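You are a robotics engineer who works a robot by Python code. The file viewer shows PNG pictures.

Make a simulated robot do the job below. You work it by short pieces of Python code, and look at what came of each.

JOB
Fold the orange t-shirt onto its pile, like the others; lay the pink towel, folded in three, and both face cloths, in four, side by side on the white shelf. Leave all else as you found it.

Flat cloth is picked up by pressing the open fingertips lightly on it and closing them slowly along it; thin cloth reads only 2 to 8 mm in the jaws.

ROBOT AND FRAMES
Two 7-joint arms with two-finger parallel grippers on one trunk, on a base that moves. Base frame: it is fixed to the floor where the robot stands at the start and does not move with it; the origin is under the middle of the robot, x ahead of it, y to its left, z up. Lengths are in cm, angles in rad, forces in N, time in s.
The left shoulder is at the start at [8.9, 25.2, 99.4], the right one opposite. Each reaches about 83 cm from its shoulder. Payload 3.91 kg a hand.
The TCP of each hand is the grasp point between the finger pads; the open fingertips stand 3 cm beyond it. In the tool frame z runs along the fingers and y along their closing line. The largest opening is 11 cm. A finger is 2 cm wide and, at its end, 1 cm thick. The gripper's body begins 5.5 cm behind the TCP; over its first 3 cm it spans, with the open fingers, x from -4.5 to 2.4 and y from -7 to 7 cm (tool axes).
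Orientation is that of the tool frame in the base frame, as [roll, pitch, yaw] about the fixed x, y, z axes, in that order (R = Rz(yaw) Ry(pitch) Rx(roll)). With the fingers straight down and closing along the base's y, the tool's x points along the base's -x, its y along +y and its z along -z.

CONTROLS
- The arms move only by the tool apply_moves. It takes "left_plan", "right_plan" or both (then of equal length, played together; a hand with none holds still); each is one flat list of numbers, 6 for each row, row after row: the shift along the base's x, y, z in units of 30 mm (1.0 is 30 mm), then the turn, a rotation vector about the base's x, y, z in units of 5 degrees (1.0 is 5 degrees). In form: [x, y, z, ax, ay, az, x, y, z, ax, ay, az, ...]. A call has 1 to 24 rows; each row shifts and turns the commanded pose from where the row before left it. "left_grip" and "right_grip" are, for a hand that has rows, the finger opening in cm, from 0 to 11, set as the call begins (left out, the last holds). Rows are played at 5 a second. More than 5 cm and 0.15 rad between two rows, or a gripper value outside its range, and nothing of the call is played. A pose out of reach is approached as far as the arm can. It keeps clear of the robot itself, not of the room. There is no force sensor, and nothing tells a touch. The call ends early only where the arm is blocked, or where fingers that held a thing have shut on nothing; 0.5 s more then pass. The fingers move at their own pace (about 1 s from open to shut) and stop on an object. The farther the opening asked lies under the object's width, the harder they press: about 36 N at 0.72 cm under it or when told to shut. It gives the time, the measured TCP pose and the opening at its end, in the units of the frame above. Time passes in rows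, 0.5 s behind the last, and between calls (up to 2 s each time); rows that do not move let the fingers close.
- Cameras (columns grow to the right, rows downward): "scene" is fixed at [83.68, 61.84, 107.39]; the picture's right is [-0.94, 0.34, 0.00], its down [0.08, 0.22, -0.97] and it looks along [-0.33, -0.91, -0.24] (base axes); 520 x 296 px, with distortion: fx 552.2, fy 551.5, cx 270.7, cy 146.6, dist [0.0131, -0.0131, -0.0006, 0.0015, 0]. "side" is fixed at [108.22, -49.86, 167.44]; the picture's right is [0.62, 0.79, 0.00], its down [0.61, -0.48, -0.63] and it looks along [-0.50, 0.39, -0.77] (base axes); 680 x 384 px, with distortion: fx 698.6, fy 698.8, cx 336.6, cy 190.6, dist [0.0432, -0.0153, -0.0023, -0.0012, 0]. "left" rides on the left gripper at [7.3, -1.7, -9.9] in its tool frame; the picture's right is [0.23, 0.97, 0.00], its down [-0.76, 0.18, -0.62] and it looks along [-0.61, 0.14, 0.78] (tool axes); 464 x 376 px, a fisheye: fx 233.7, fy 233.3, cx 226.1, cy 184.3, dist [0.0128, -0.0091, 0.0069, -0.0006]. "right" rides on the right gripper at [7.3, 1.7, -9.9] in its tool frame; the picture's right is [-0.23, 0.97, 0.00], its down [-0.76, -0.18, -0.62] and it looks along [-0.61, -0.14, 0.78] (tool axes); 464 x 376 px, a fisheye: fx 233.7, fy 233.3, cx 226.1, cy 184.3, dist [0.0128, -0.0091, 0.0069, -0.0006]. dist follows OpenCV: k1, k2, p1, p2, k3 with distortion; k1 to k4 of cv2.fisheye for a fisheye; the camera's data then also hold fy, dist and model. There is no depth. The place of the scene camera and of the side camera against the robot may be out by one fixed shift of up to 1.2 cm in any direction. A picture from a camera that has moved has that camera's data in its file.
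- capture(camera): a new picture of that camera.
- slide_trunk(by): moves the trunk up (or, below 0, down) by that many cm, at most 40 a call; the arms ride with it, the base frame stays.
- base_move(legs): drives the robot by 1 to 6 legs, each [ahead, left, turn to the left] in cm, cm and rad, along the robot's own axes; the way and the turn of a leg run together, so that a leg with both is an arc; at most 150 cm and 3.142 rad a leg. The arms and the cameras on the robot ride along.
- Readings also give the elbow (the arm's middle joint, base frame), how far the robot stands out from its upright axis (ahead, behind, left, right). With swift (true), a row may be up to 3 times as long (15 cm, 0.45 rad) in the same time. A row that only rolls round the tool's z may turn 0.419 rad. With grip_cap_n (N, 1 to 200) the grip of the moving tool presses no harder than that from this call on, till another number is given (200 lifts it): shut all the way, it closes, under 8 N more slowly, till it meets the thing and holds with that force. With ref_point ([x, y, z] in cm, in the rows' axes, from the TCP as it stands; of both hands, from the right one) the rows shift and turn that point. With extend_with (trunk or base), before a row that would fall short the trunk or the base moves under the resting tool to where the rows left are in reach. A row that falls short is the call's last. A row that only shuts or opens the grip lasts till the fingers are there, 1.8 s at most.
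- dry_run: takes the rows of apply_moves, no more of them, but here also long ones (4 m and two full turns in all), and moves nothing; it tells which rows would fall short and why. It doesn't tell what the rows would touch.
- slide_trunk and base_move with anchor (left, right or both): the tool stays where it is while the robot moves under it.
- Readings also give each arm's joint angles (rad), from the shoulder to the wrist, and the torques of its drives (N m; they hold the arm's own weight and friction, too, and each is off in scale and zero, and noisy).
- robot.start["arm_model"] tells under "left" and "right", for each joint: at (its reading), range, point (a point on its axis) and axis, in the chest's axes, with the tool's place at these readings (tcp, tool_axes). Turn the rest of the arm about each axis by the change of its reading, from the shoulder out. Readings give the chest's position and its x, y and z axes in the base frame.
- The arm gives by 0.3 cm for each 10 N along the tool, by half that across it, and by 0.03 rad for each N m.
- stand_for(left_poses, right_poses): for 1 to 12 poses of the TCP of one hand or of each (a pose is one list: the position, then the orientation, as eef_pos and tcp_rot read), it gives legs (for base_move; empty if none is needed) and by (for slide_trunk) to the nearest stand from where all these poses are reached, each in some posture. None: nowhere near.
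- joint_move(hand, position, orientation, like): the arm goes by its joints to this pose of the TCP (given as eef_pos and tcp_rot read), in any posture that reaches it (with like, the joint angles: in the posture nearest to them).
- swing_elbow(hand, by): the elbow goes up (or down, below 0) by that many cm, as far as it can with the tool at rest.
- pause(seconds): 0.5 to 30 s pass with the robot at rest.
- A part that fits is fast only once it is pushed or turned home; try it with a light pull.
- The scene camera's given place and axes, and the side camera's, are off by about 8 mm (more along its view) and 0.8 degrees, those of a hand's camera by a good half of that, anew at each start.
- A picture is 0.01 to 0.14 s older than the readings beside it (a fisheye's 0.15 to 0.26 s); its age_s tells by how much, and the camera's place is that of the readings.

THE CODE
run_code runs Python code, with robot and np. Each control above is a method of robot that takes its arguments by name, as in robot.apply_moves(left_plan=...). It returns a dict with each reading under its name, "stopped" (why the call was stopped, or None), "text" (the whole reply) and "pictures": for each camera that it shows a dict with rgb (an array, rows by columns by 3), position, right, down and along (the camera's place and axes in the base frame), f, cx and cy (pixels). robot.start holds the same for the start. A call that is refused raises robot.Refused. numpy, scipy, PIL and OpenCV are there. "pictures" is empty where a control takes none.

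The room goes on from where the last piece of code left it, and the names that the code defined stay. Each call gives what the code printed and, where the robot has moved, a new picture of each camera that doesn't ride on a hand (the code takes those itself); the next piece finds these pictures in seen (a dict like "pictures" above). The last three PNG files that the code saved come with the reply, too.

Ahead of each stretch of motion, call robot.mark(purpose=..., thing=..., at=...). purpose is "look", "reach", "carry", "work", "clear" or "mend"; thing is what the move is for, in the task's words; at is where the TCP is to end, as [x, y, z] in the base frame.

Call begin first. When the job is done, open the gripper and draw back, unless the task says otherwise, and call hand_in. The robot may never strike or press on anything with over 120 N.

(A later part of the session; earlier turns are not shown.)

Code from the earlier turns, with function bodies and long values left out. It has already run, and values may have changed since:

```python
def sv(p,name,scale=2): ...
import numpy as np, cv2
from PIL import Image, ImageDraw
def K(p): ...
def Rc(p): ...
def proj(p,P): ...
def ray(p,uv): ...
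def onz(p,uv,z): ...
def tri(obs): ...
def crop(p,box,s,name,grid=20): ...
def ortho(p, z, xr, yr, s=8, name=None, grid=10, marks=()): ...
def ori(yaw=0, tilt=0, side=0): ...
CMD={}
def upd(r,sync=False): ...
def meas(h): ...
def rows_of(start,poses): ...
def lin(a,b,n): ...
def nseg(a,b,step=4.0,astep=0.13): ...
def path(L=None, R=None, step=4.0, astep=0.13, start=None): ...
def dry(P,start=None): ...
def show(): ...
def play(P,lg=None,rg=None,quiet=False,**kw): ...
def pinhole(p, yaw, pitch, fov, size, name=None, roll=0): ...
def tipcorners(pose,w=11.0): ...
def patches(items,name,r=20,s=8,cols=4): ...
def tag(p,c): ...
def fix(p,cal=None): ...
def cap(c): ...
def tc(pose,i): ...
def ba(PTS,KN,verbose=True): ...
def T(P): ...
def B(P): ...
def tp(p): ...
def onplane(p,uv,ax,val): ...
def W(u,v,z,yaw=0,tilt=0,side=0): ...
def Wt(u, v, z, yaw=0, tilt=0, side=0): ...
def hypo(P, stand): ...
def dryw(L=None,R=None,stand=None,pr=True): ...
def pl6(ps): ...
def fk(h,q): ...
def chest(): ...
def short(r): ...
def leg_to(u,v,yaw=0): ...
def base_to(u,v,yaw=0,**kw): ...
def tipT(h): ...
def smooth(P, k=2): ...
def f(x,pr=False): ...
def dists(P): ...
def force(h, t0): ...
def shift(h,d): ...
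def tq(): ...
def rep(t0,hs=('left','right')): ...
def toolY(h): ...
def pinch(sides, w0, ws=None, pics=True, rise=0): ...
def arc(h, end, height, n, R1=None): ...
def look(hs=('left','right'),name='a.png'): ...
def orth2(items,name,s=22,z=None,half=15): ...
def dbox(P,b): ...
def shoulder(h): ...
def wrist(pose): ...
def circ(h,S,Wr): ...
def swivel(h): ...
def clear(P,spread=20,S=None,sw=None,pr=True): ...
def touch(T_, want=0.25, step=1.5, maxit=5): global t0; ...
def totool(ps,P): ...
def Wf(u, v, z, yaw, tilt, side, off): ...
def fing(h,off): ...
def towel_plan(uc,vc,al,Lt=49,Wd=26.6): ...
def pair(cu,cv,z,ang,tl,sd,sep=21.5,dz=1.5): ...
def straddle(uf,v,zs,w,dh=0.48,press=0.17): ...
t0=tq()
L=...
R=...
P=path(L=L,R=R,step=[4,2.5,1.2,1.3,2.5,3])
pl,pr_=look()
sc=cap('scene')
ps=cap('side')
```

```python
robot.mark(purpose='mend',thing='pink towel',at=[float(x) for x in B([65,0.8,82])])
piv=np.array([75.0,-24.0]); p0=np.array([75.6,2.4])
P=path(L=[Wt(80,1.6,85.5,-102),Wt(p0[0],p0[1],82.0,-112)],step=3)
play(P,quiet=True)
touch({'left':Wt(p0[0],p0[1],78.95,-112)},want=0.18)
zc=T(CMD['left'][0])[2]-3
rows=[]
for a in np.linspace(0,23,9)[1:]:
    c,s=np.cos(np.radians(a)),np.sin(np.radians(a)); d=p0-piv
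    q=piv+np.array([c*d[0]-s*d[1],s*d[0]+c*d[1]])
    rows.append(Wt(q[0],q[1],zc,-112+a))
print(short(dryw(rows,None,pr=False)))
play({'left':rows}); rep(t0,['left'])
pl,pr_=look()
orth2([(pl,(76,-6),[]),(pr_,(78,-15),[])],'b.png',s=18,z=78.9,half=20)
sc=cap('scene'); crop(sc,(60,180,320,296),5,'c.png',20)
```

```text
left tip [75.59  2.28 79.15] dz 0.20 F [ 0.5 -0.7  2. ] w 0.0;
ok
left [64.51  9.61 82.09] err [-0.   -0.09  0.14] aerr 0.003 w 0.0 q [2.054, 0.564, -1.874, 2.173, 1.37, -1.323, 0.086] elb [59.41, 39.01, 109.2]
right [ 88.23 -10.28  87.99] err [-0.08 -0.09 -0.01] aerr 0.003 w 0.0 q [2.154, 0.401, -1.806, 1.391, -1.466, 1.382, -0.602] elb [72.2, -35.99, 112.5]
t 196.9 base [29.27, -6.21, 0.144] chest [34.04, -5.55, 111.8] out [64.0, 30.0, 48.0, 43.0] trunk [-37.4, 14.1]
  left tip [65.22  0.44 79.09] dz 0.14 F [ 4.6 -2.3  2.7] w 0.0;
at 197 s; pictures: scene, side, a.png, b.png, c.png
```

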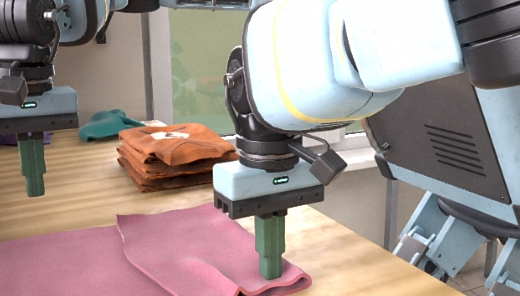

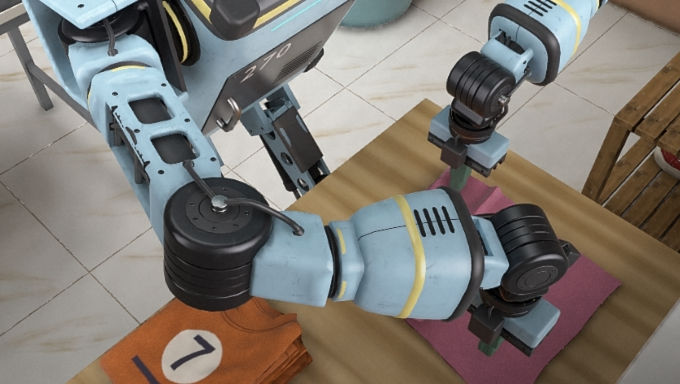

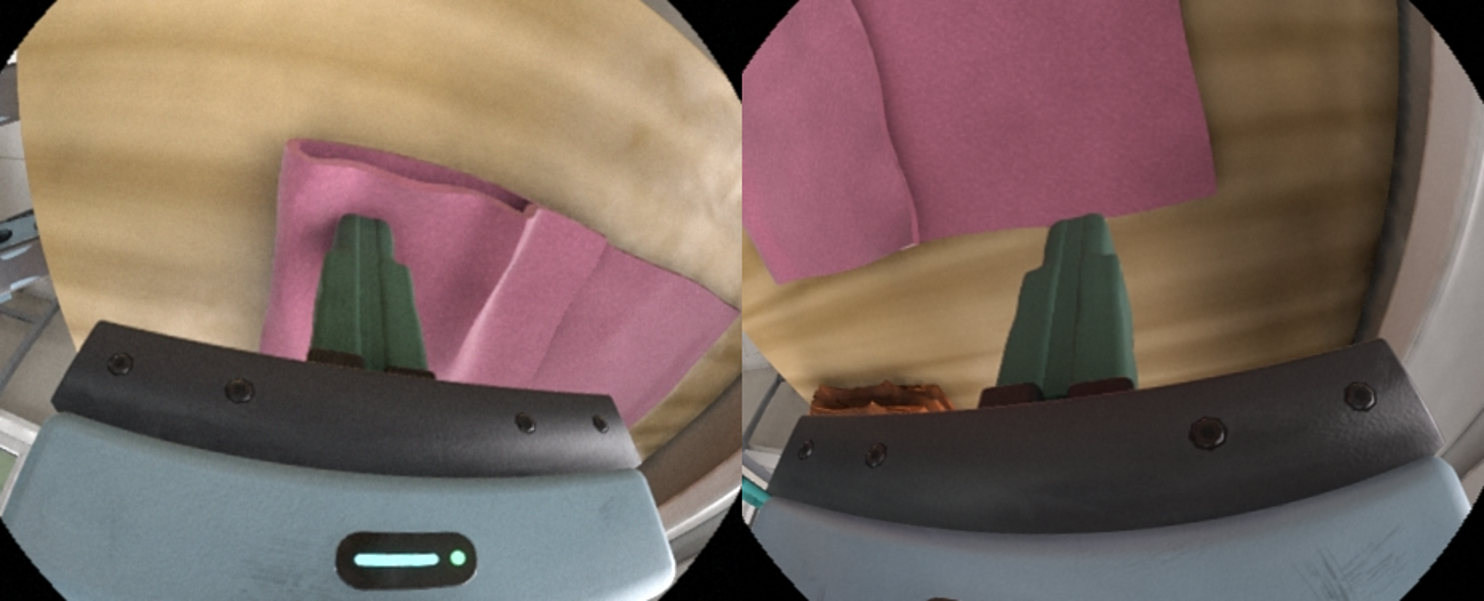

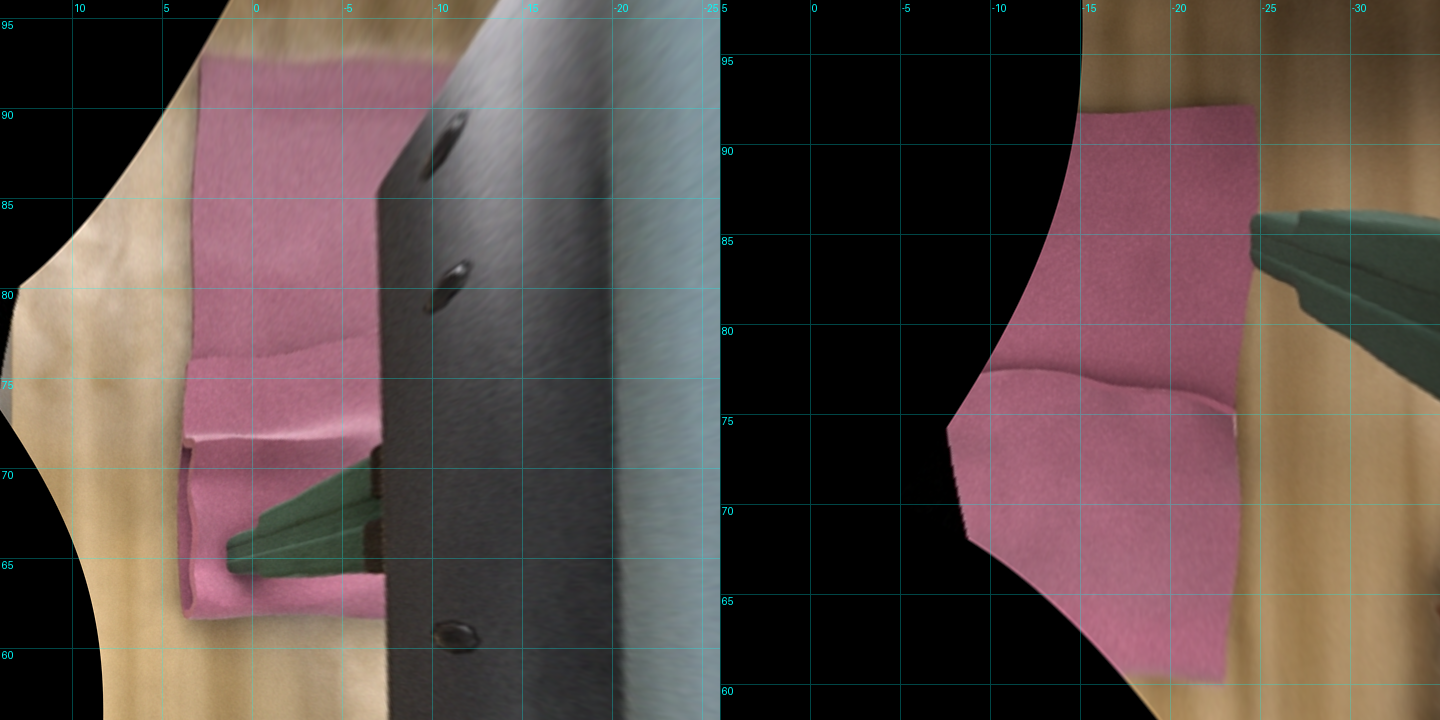

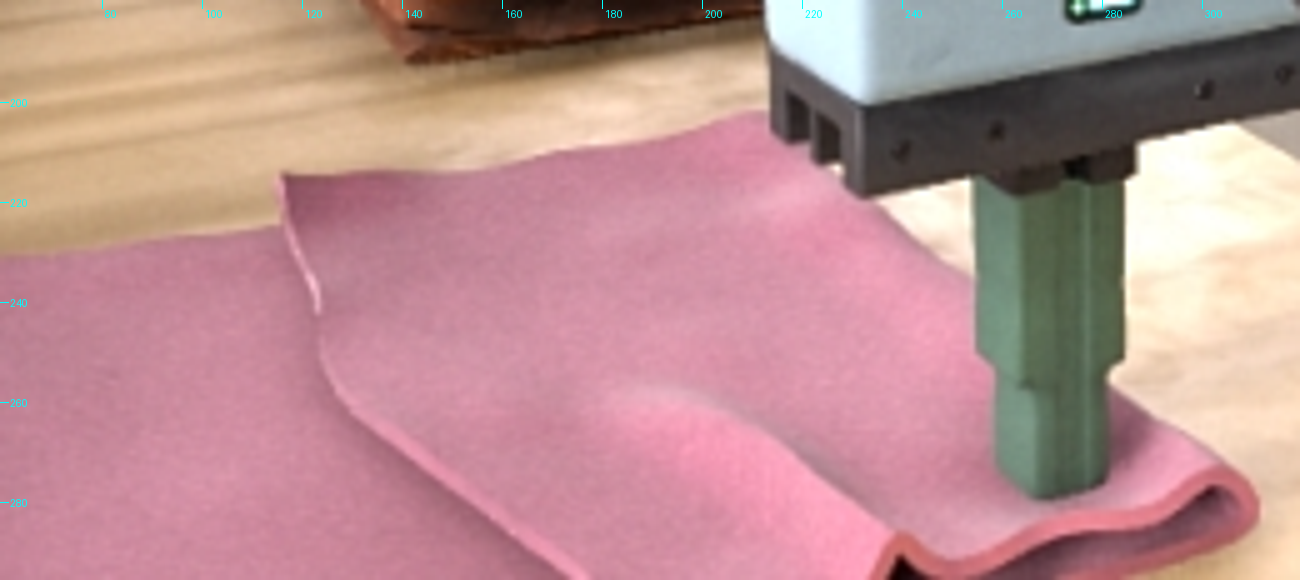

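```python
robot.mark(purpose='mend',thing='pink towel',at=[float(x) for x in B([71.2,0.4,82])])
play(path(L=[shift('left',[0,0,2.2])],step=1.2),quiet=True)
play(path(L=[Wt(68,0.2,82.6,-90),Wt(71.2,0.0,82.0,-90,0,1.0)],step=1.6),lg=5.0,quiet=True)
touch({'left':Wt(71.2,0.0,78.93,-90,0,1.0)},want=0.22)
w=5.0
for wn in (5.8,6.5):
    play({'left':[shift('left',[(wn-w)/2,0,0])]},lg=wn,quiet=True); w=wn; rep(t0,['left'])
p1=cap('left')
robot.mark(purpose='reach',thing='pink towel',at=[float(x) for x in B([88,0.3,87])])
play(path(L=[shift('left',[0,0,2.2])],step=1.2),quiet=True)
P=path(L=[Wt(78,0.3,84.5,-90),Wt(87,0.5,84.5,-90)],R=[Wt(86.3,-22.5,85,-90),Wt(87,-22.2,84.5,-90)],step=3.5)
play(P,lg=3.2,rg=3.2)
pl,pr_=look()
orth2([(pl,(78,-6),[]),(pr_,(78,-15),[])],'b.png',s=18,z=78.5,half=20)
sc=cap('scene'); crop(sc,(60,180,320,296),5,'c.png',20)
```

```text
left tip [71.18 -0.14 79.14] dz 0.21 F [-0.2  0.3  4.1] w 5.06;
  left tip [71.5  -0.1  79.12] dz 0.19 F [-0.5 -1.1  2.8] w 5.82;
  left tip [71.88 -0.13 79.16] dz 0.23 F [-1.1  0.5  3.1] w 6.53;
left [86.06 12.62 87.58] err [-0.01 -0.1   0.08] aerr 0.007 w 3.23 q [2.112, 0.342, -1.765, 1.302, 1.651, -1.41, -0.621] elb [63.12, 32.5, 111.51]
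right [89.2  -9.82 87.44] err [-0.06 -0.07 -0.06] aerr 0.005 w 3.2 q [2.135, 0.37, -1.808, 1.326, -1.464, 1.377, -0.635] elb [72.29, -35.02, 112.1]
t 203.7 base [29.27, -6.22, 0.144] chest [34.02, -5.56, 111.92] out [65.0, 30.0, 41.0, 42.0] trunk [-37.4, 14.1]
at 204 s; pictures: scene, side, a.png, b.png, c.png
```

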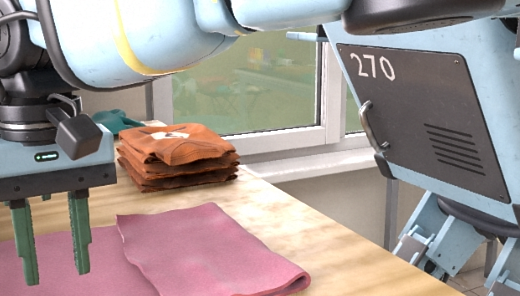

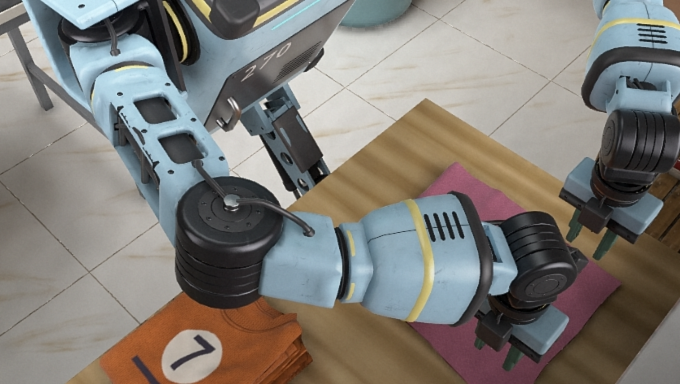

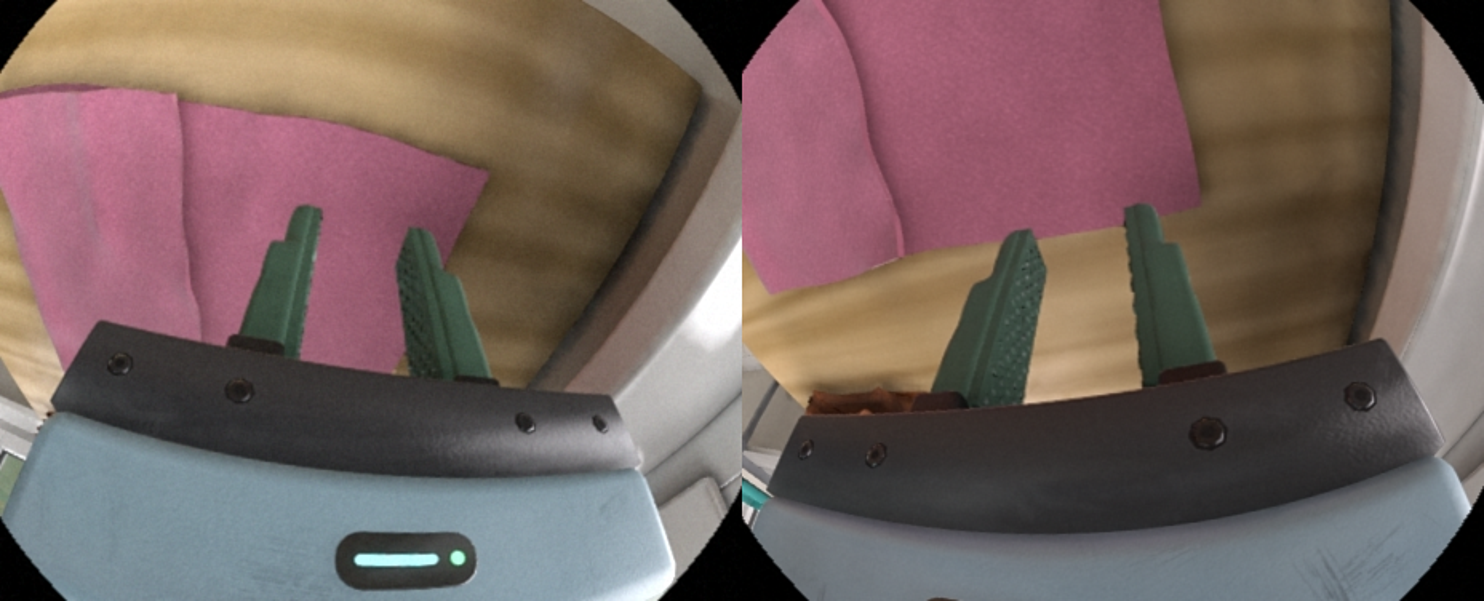

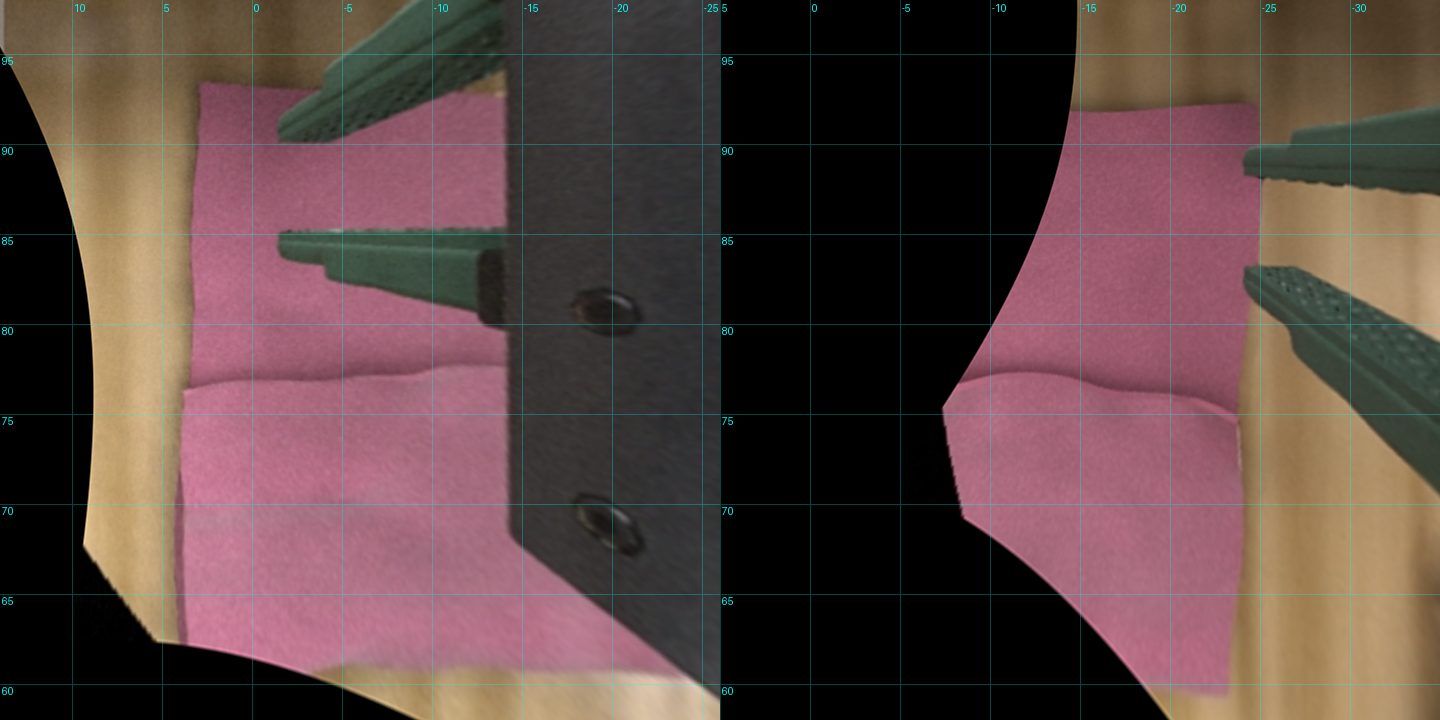

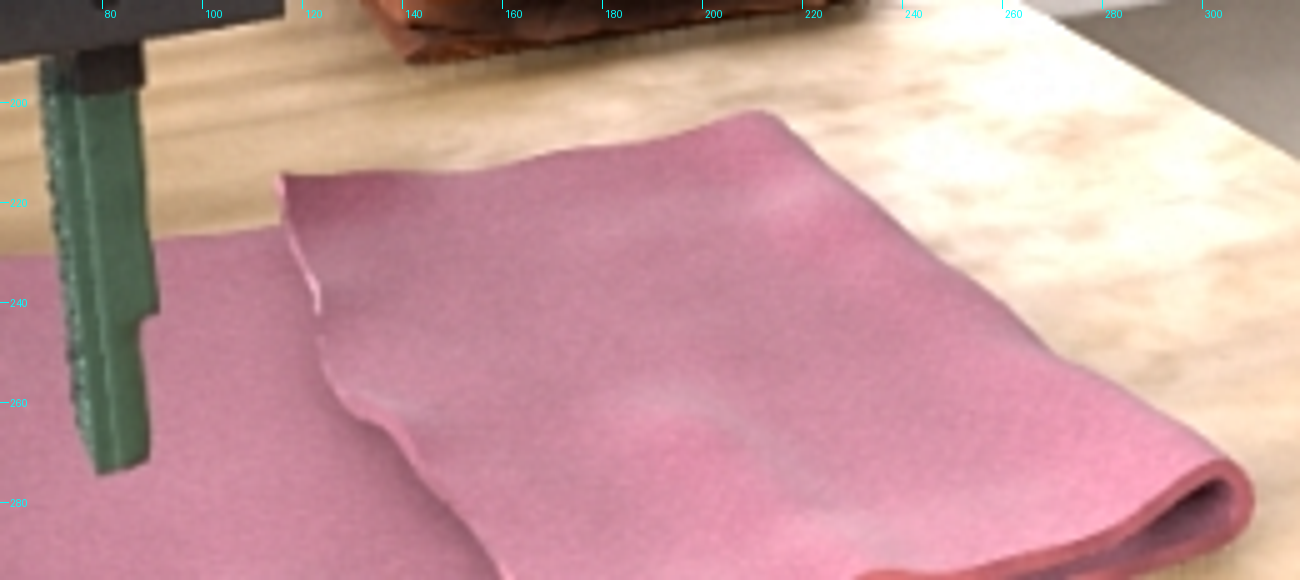

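```python
robot.mark(purpose='reach',thing='pink towel',at=[float(x) for x in B([91,1,81.5])])
TT={'left':Wt(91.0,1.1,78.4,-90),'right':Wt(89.95,-22.8,78.2,-90)}
print(short(dryw([TT['left']],[TT['right']],pr=False)))
touch(TT,want=0.22)
pl,pr_=look()
orth2([(pl,(88,0),[]),(pr_,(88,-22),[])],'b.png',s=30,z=78.4,half=10)
```

```text
ok
  left tip [91.01  1.02 78.9 ] dz 0.50 F [ 2.1 -0.   7.4] w 3.23;  right tip [ 89.87 -22.94  78.45] dz 0.25 F [-0.  -0.9  4.4] w 3.2;
  left tip [91.03  1.01 78.94] dz 0.26 F [-1.   0.9  4.1] w 3.23;  right tip [ 89.87 -22.94  78.43] dz 0.23 F [-0.1 -0.8  4.1] w 3.2;
at 205 s; pictures: scene, side, a.png, b.png
```

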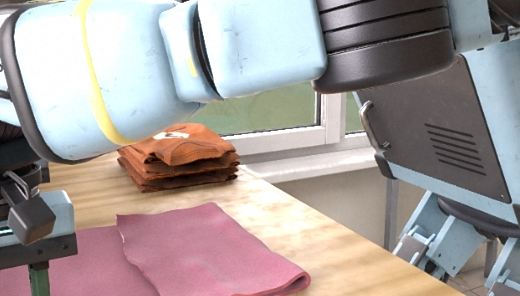

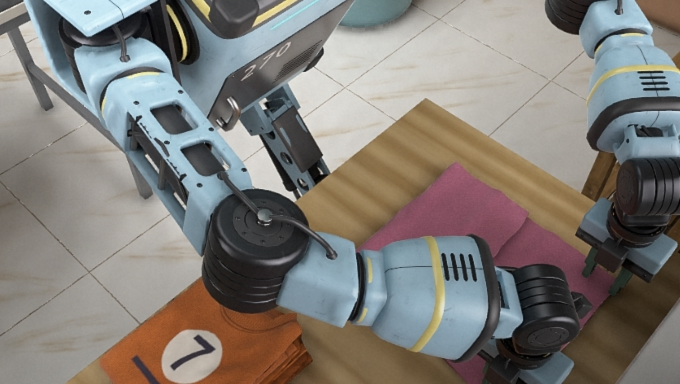

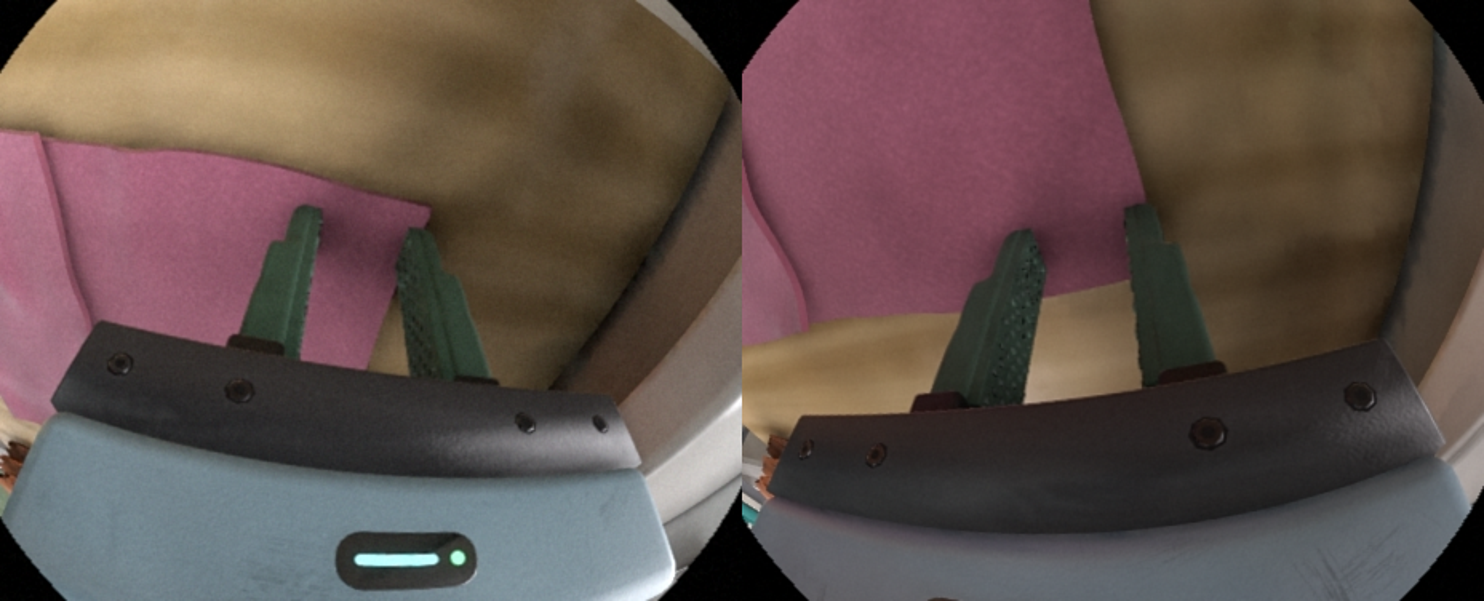

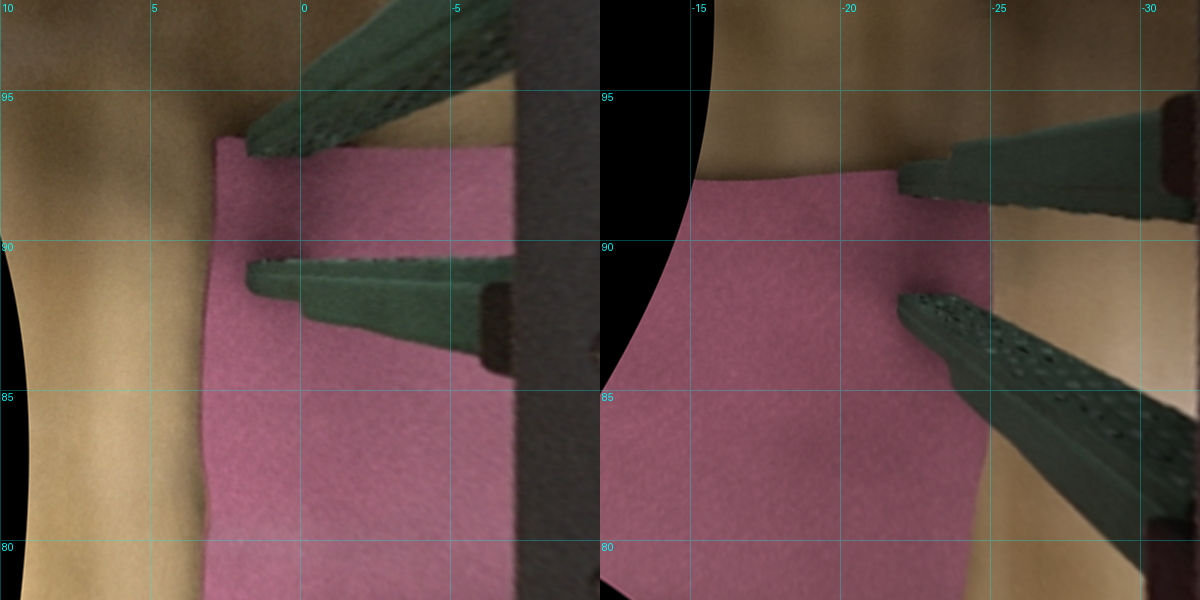

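```python
pinch({'left':-1,'right':-1},3.2,[2.3,1.4,0])
robot.mark(purpose='work',thing='pink towel',at=[float(x) for x in B([67,1,83.5])])
P={'left':arc('left',[67.0,1.7,80.7],8.2,16),'right':arc('right',[65.9,-22.1,80.3],8.2,16)}
print(short(dryw(P['left'],P['right'],pr=False))); clear(P)
play({h:P[h][:4] for h in P})
pl,pr_=look()
```

```text
left tip [90.57  1.01 78.93] dz 0.25 F [1.8 0.4 3.4] w 2.24;  right tip [ 89.5  -22.88  78.43] dz 0.23 F [ 1.9 -0.3  5.1] w 2.24;
  left tip [90.08  0.95 78.95] dz 0.27 F [ 1.7 -0.3  3.7] w 1.28;  right tip [ 89.05 -22.87  78.46] dz 0.26 F [-0.6 -1.7  5.3] w 1.28;
  left tip [89.65  0.93 78.99] dz 0.31 F [0.7 0.3 5.2] w 0.45;  right tip [ 88.55 -22.85  78.43] dz 0.23 F [ 0.  -1.4  6.1] w 0.0;
ok
left swivel 10 {('sill', 'hand'): (4.8, 1)}
right swivel 13 {}
left [85.3  13.32 87.91] err [-0.01  0.01  0.14] aerr 0.002 w 0.45 q [2.108, 0.38, -1.742, 1.356, 1.634, -1.422, -0.604] elb [62.52, 33.6, 111.31]
right [ 87.57 -10.66  87.31] err [-0.05 -0.17  0.  ] aerr 0.007 w 0.0 q [2.154, 0.417, -1.827, 1.428, -1.473, 1.361, -0.581] elb [72.09, -36.51, 112.49]
t 208.9 base [29.27, -6.22, 0.144] chest [34.03, -5.55, 111.86] out [64.0, 30.0, 42.0, 43.0] trunk [-37.4, 14.1]
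at 209 s; pictures: scene, side, p.png, a.png
```

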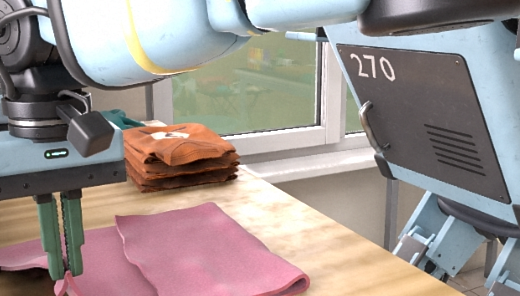

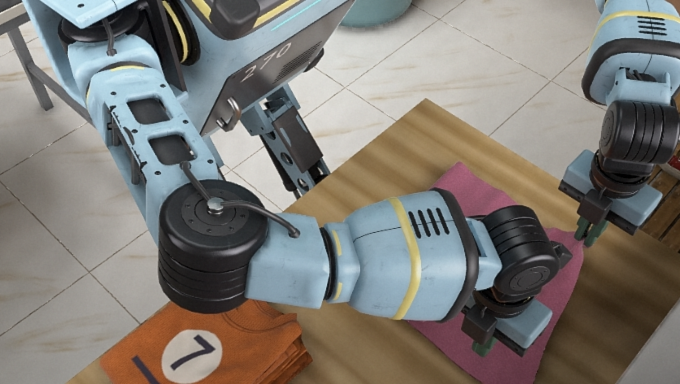

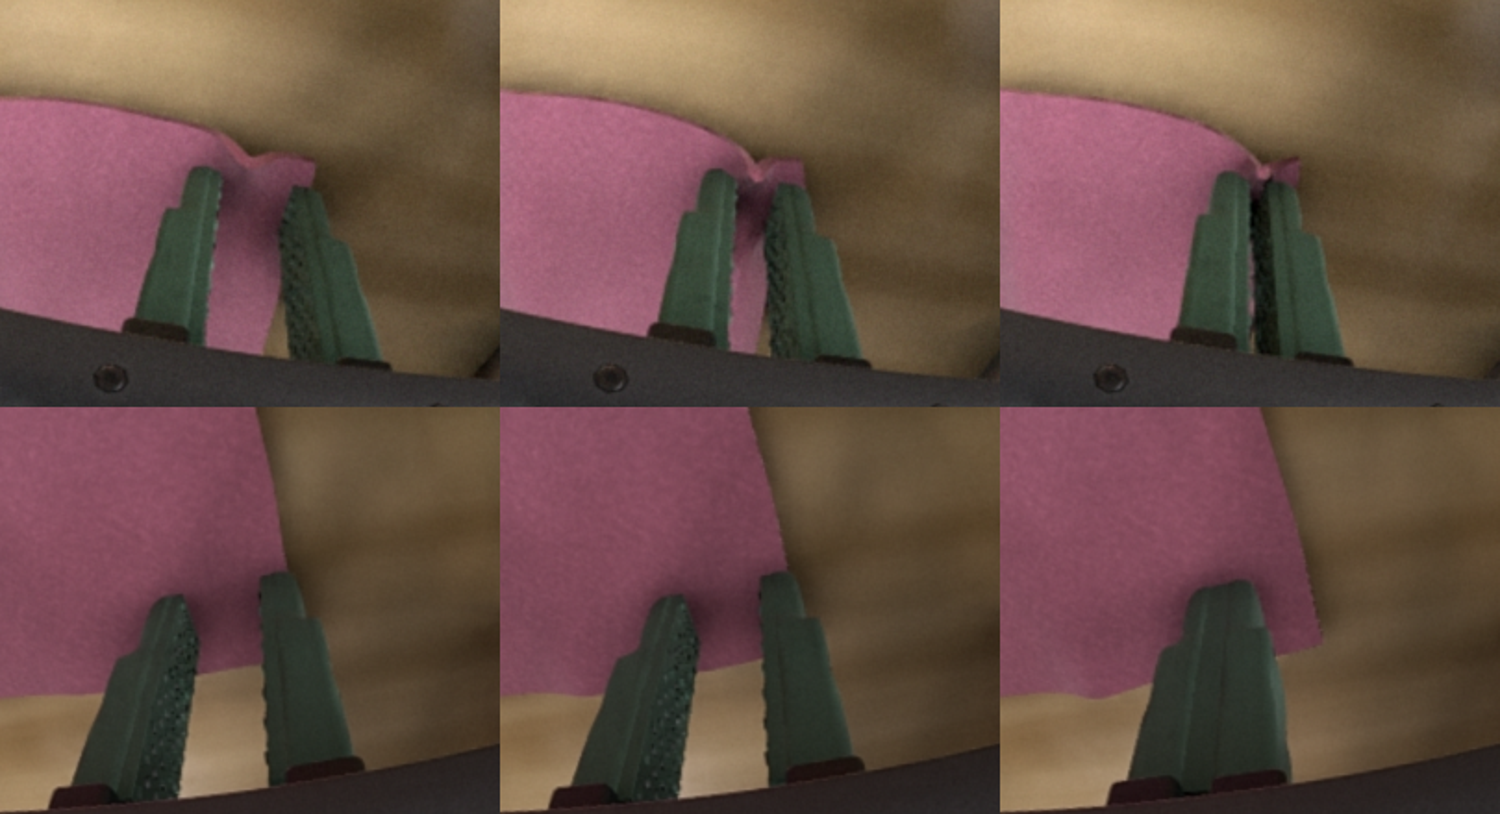

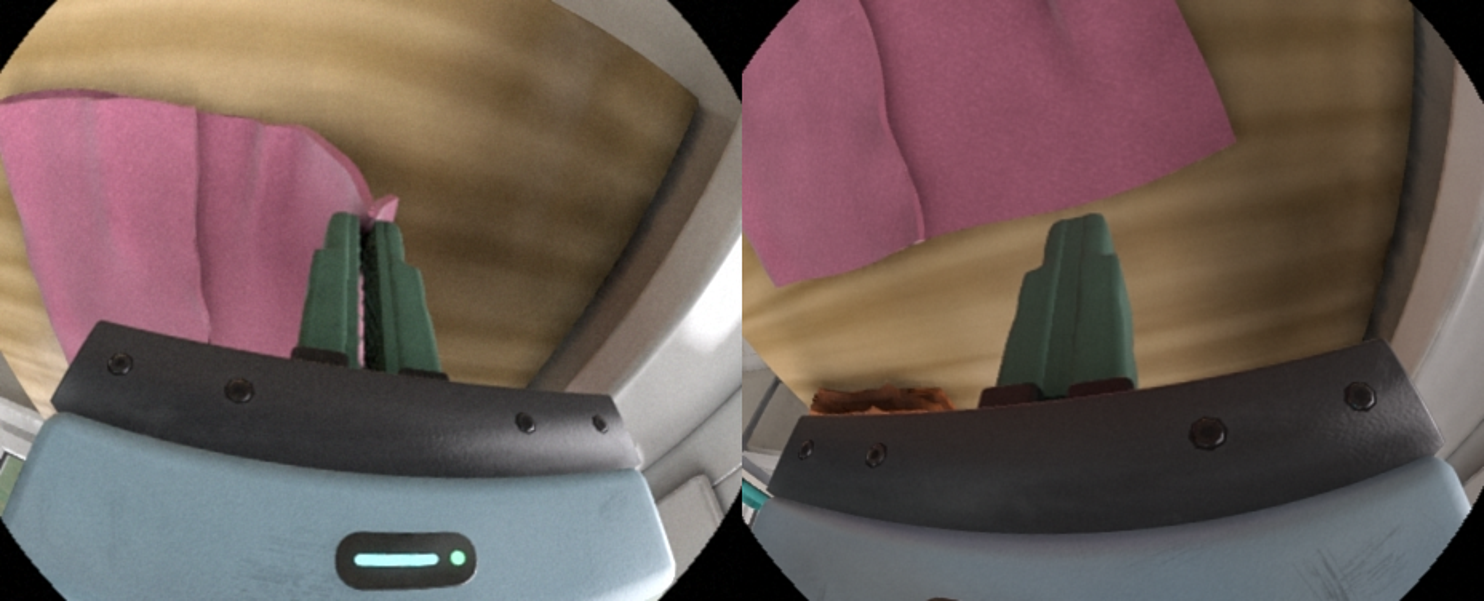

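```python
orth2([(pr_,(85,-20),[])],'b.png',s=30,z=78.4,half=13)
ps=cap('side'); ortho(tp(ps),78.4,(70,105),(-35,10),20,'s.png',5)
```

```text
at 209 s; pictures: b.png, s.png
```

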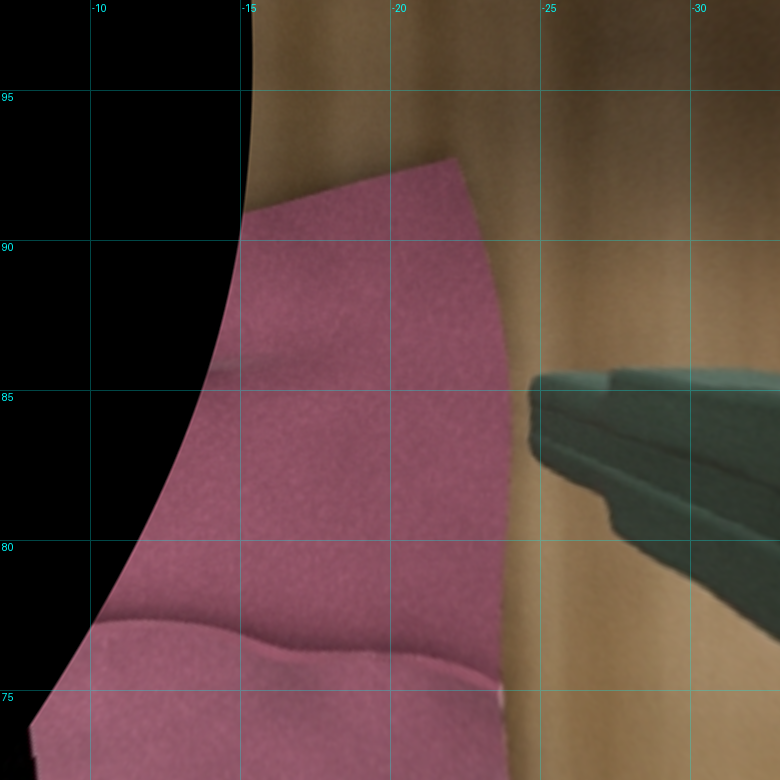

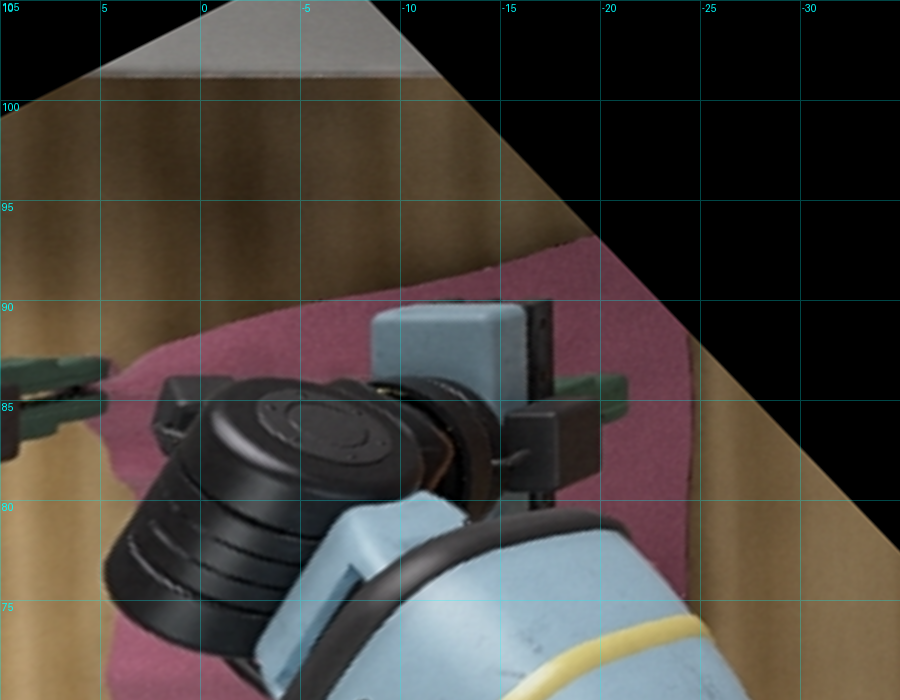

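```python
robot.mark(purpose='mend',thing='pink towel',at=[float(x) for x in B([89.6,-21,81.3])])
TT={'right':Wt(89.45,-21.0,78.15,-76,0,-0.8)}
print(short(dryw(None,[TT['right']],pr=False)))
play(path(R=[Wt(88.6,-21.4,81.5,-79)],step=1.5),rg=3.8,quiet=True)
touch(TT,want=0.3)
p1=cap('right')
pinch({'right':-1},3.8,[3.0,2.2,1.4,0])
orth2([(p1,(88,-20),[])],'b.png',s=30,z=78.4,half=10)
```

```text
ok
  right tip [ 89.43 -21.07  78.42] dz 0.27 F [-1.7 -2.7  6.1] w 3.81;
  right tip [ 89.08 -21.14  78.43] dz 0.27 F [ 0.5 -1.5  5.2] w 3.04;
  right tip [ 88.76 -21.18  78.43] dz 0.27 F [1.8 0.5 4.8] w 2.02;
  right tip [ 88.35 -21.31  78.42] dz 0.25 F [ 1.6 -0.9  5.7] w 1.25;
  right tip [ 87.85 -21.4   78.42] dz 0.25 F [2.1 0.3 5.2] w 0.42;
at 215 s; pictures: scene, side, p.png, b.png
```

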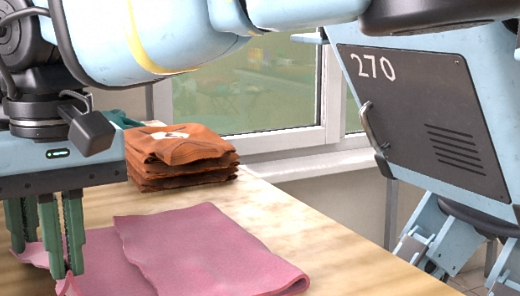

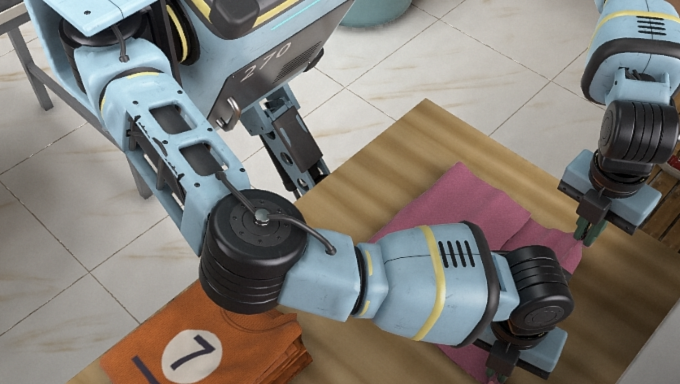

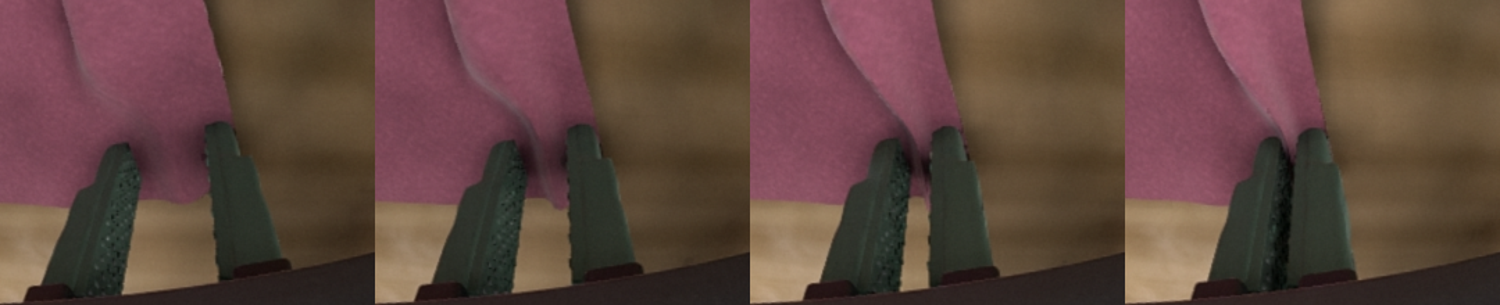

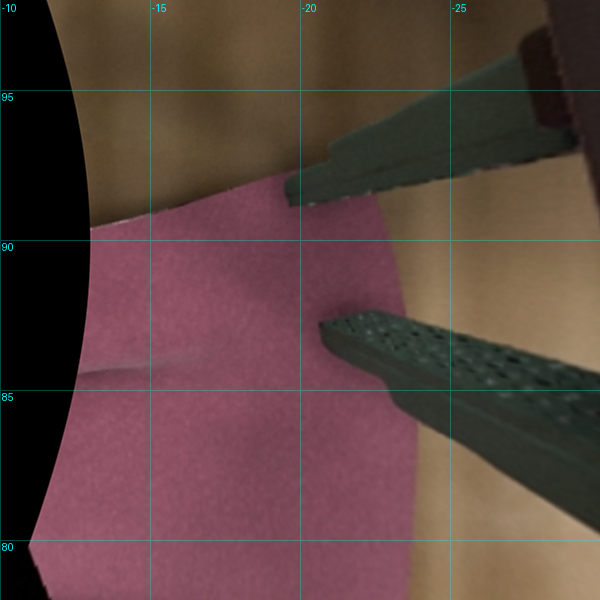

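```python
robot.mark(purpose='work',thing='pink towel',at=[float(x) for x in B([67,1.8,83.6])])
def arcT(a,b,height,ts):
    a=np.array(a,float);b=np.array(b,float);o=[]
    for t in ts:
        q=a+(b-a)*(1-np.cos(np.pi*t))/2; q[2]+=height*np.sin(np.pi*t); o.append(q)
    return o
ts=np.arange(5,17)/16
Lq=arcT([89.65,1.0,78.7],[67.0,1.8,80.7],8.2,ts); Rq=arcT([88.0,-22.2,78.3],[66.9,-21.8,80.3],7.8,ts)
L=[CMD['left']]*3+[Wt(*q,-90) for q in Lq]
R=[Wt(87.7,-21.6,80.3,-80),Wt(86.9,-21.9,82.5,-85),Wt(85.0,-22.1,84.3,-90)]+[Wt(*q,-90) for q in Rq]
P={'left':L,'right':R}
print(short(dryw(L,R,pr=False))); clear(P)
play({h:P[h][:11] for h in P},quiet=True)
s1=cap('scene')
play({h:P[h][11:] for h in P})
pl,pr_=look()
sc=cap('scene'); 
Image.fromarray(np.vstack([s1['rgb'][130:296,60:330],sc['rgb'][130:296,60:330]])).resize((1080,1328),Image.BICUBIC).save('c.png')
orth2([(pl,(70,-3),[]),(pr_,(70,-18),[])],'b.png',s=22,z=79.5,half=15)
```

```text
ok
left swivel 8 {}
right swivel 12 {}
left [66.04 11.09 83.86] err [-0.04 -0.11  0.16] aerr 0.004 w 0.45 q [2.101, 0.6, -1.862, 2.149, 1.435, -1.33, -0.01] elb [58.7, 39.99, 110.71]
right [ 69.28 -12.22  83.29] err [-0.02 -0.04 -0.01] aerr 0.005 w 0.38 q [2.138, 0.571, -1.922, 2.138, -1.7, 1.276, 0.009] elb [70.7, -41.6, 111.59]
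t 218.8 base [29.27, -6.21, 0.144] chest [34.03, -5.58, 111.85] out [45.0, 30.0, 49.0, 48.0] trunk [-37.4, 14.1]
at 219 s; pictures: scene, side, a.png, c.png, b.png
```

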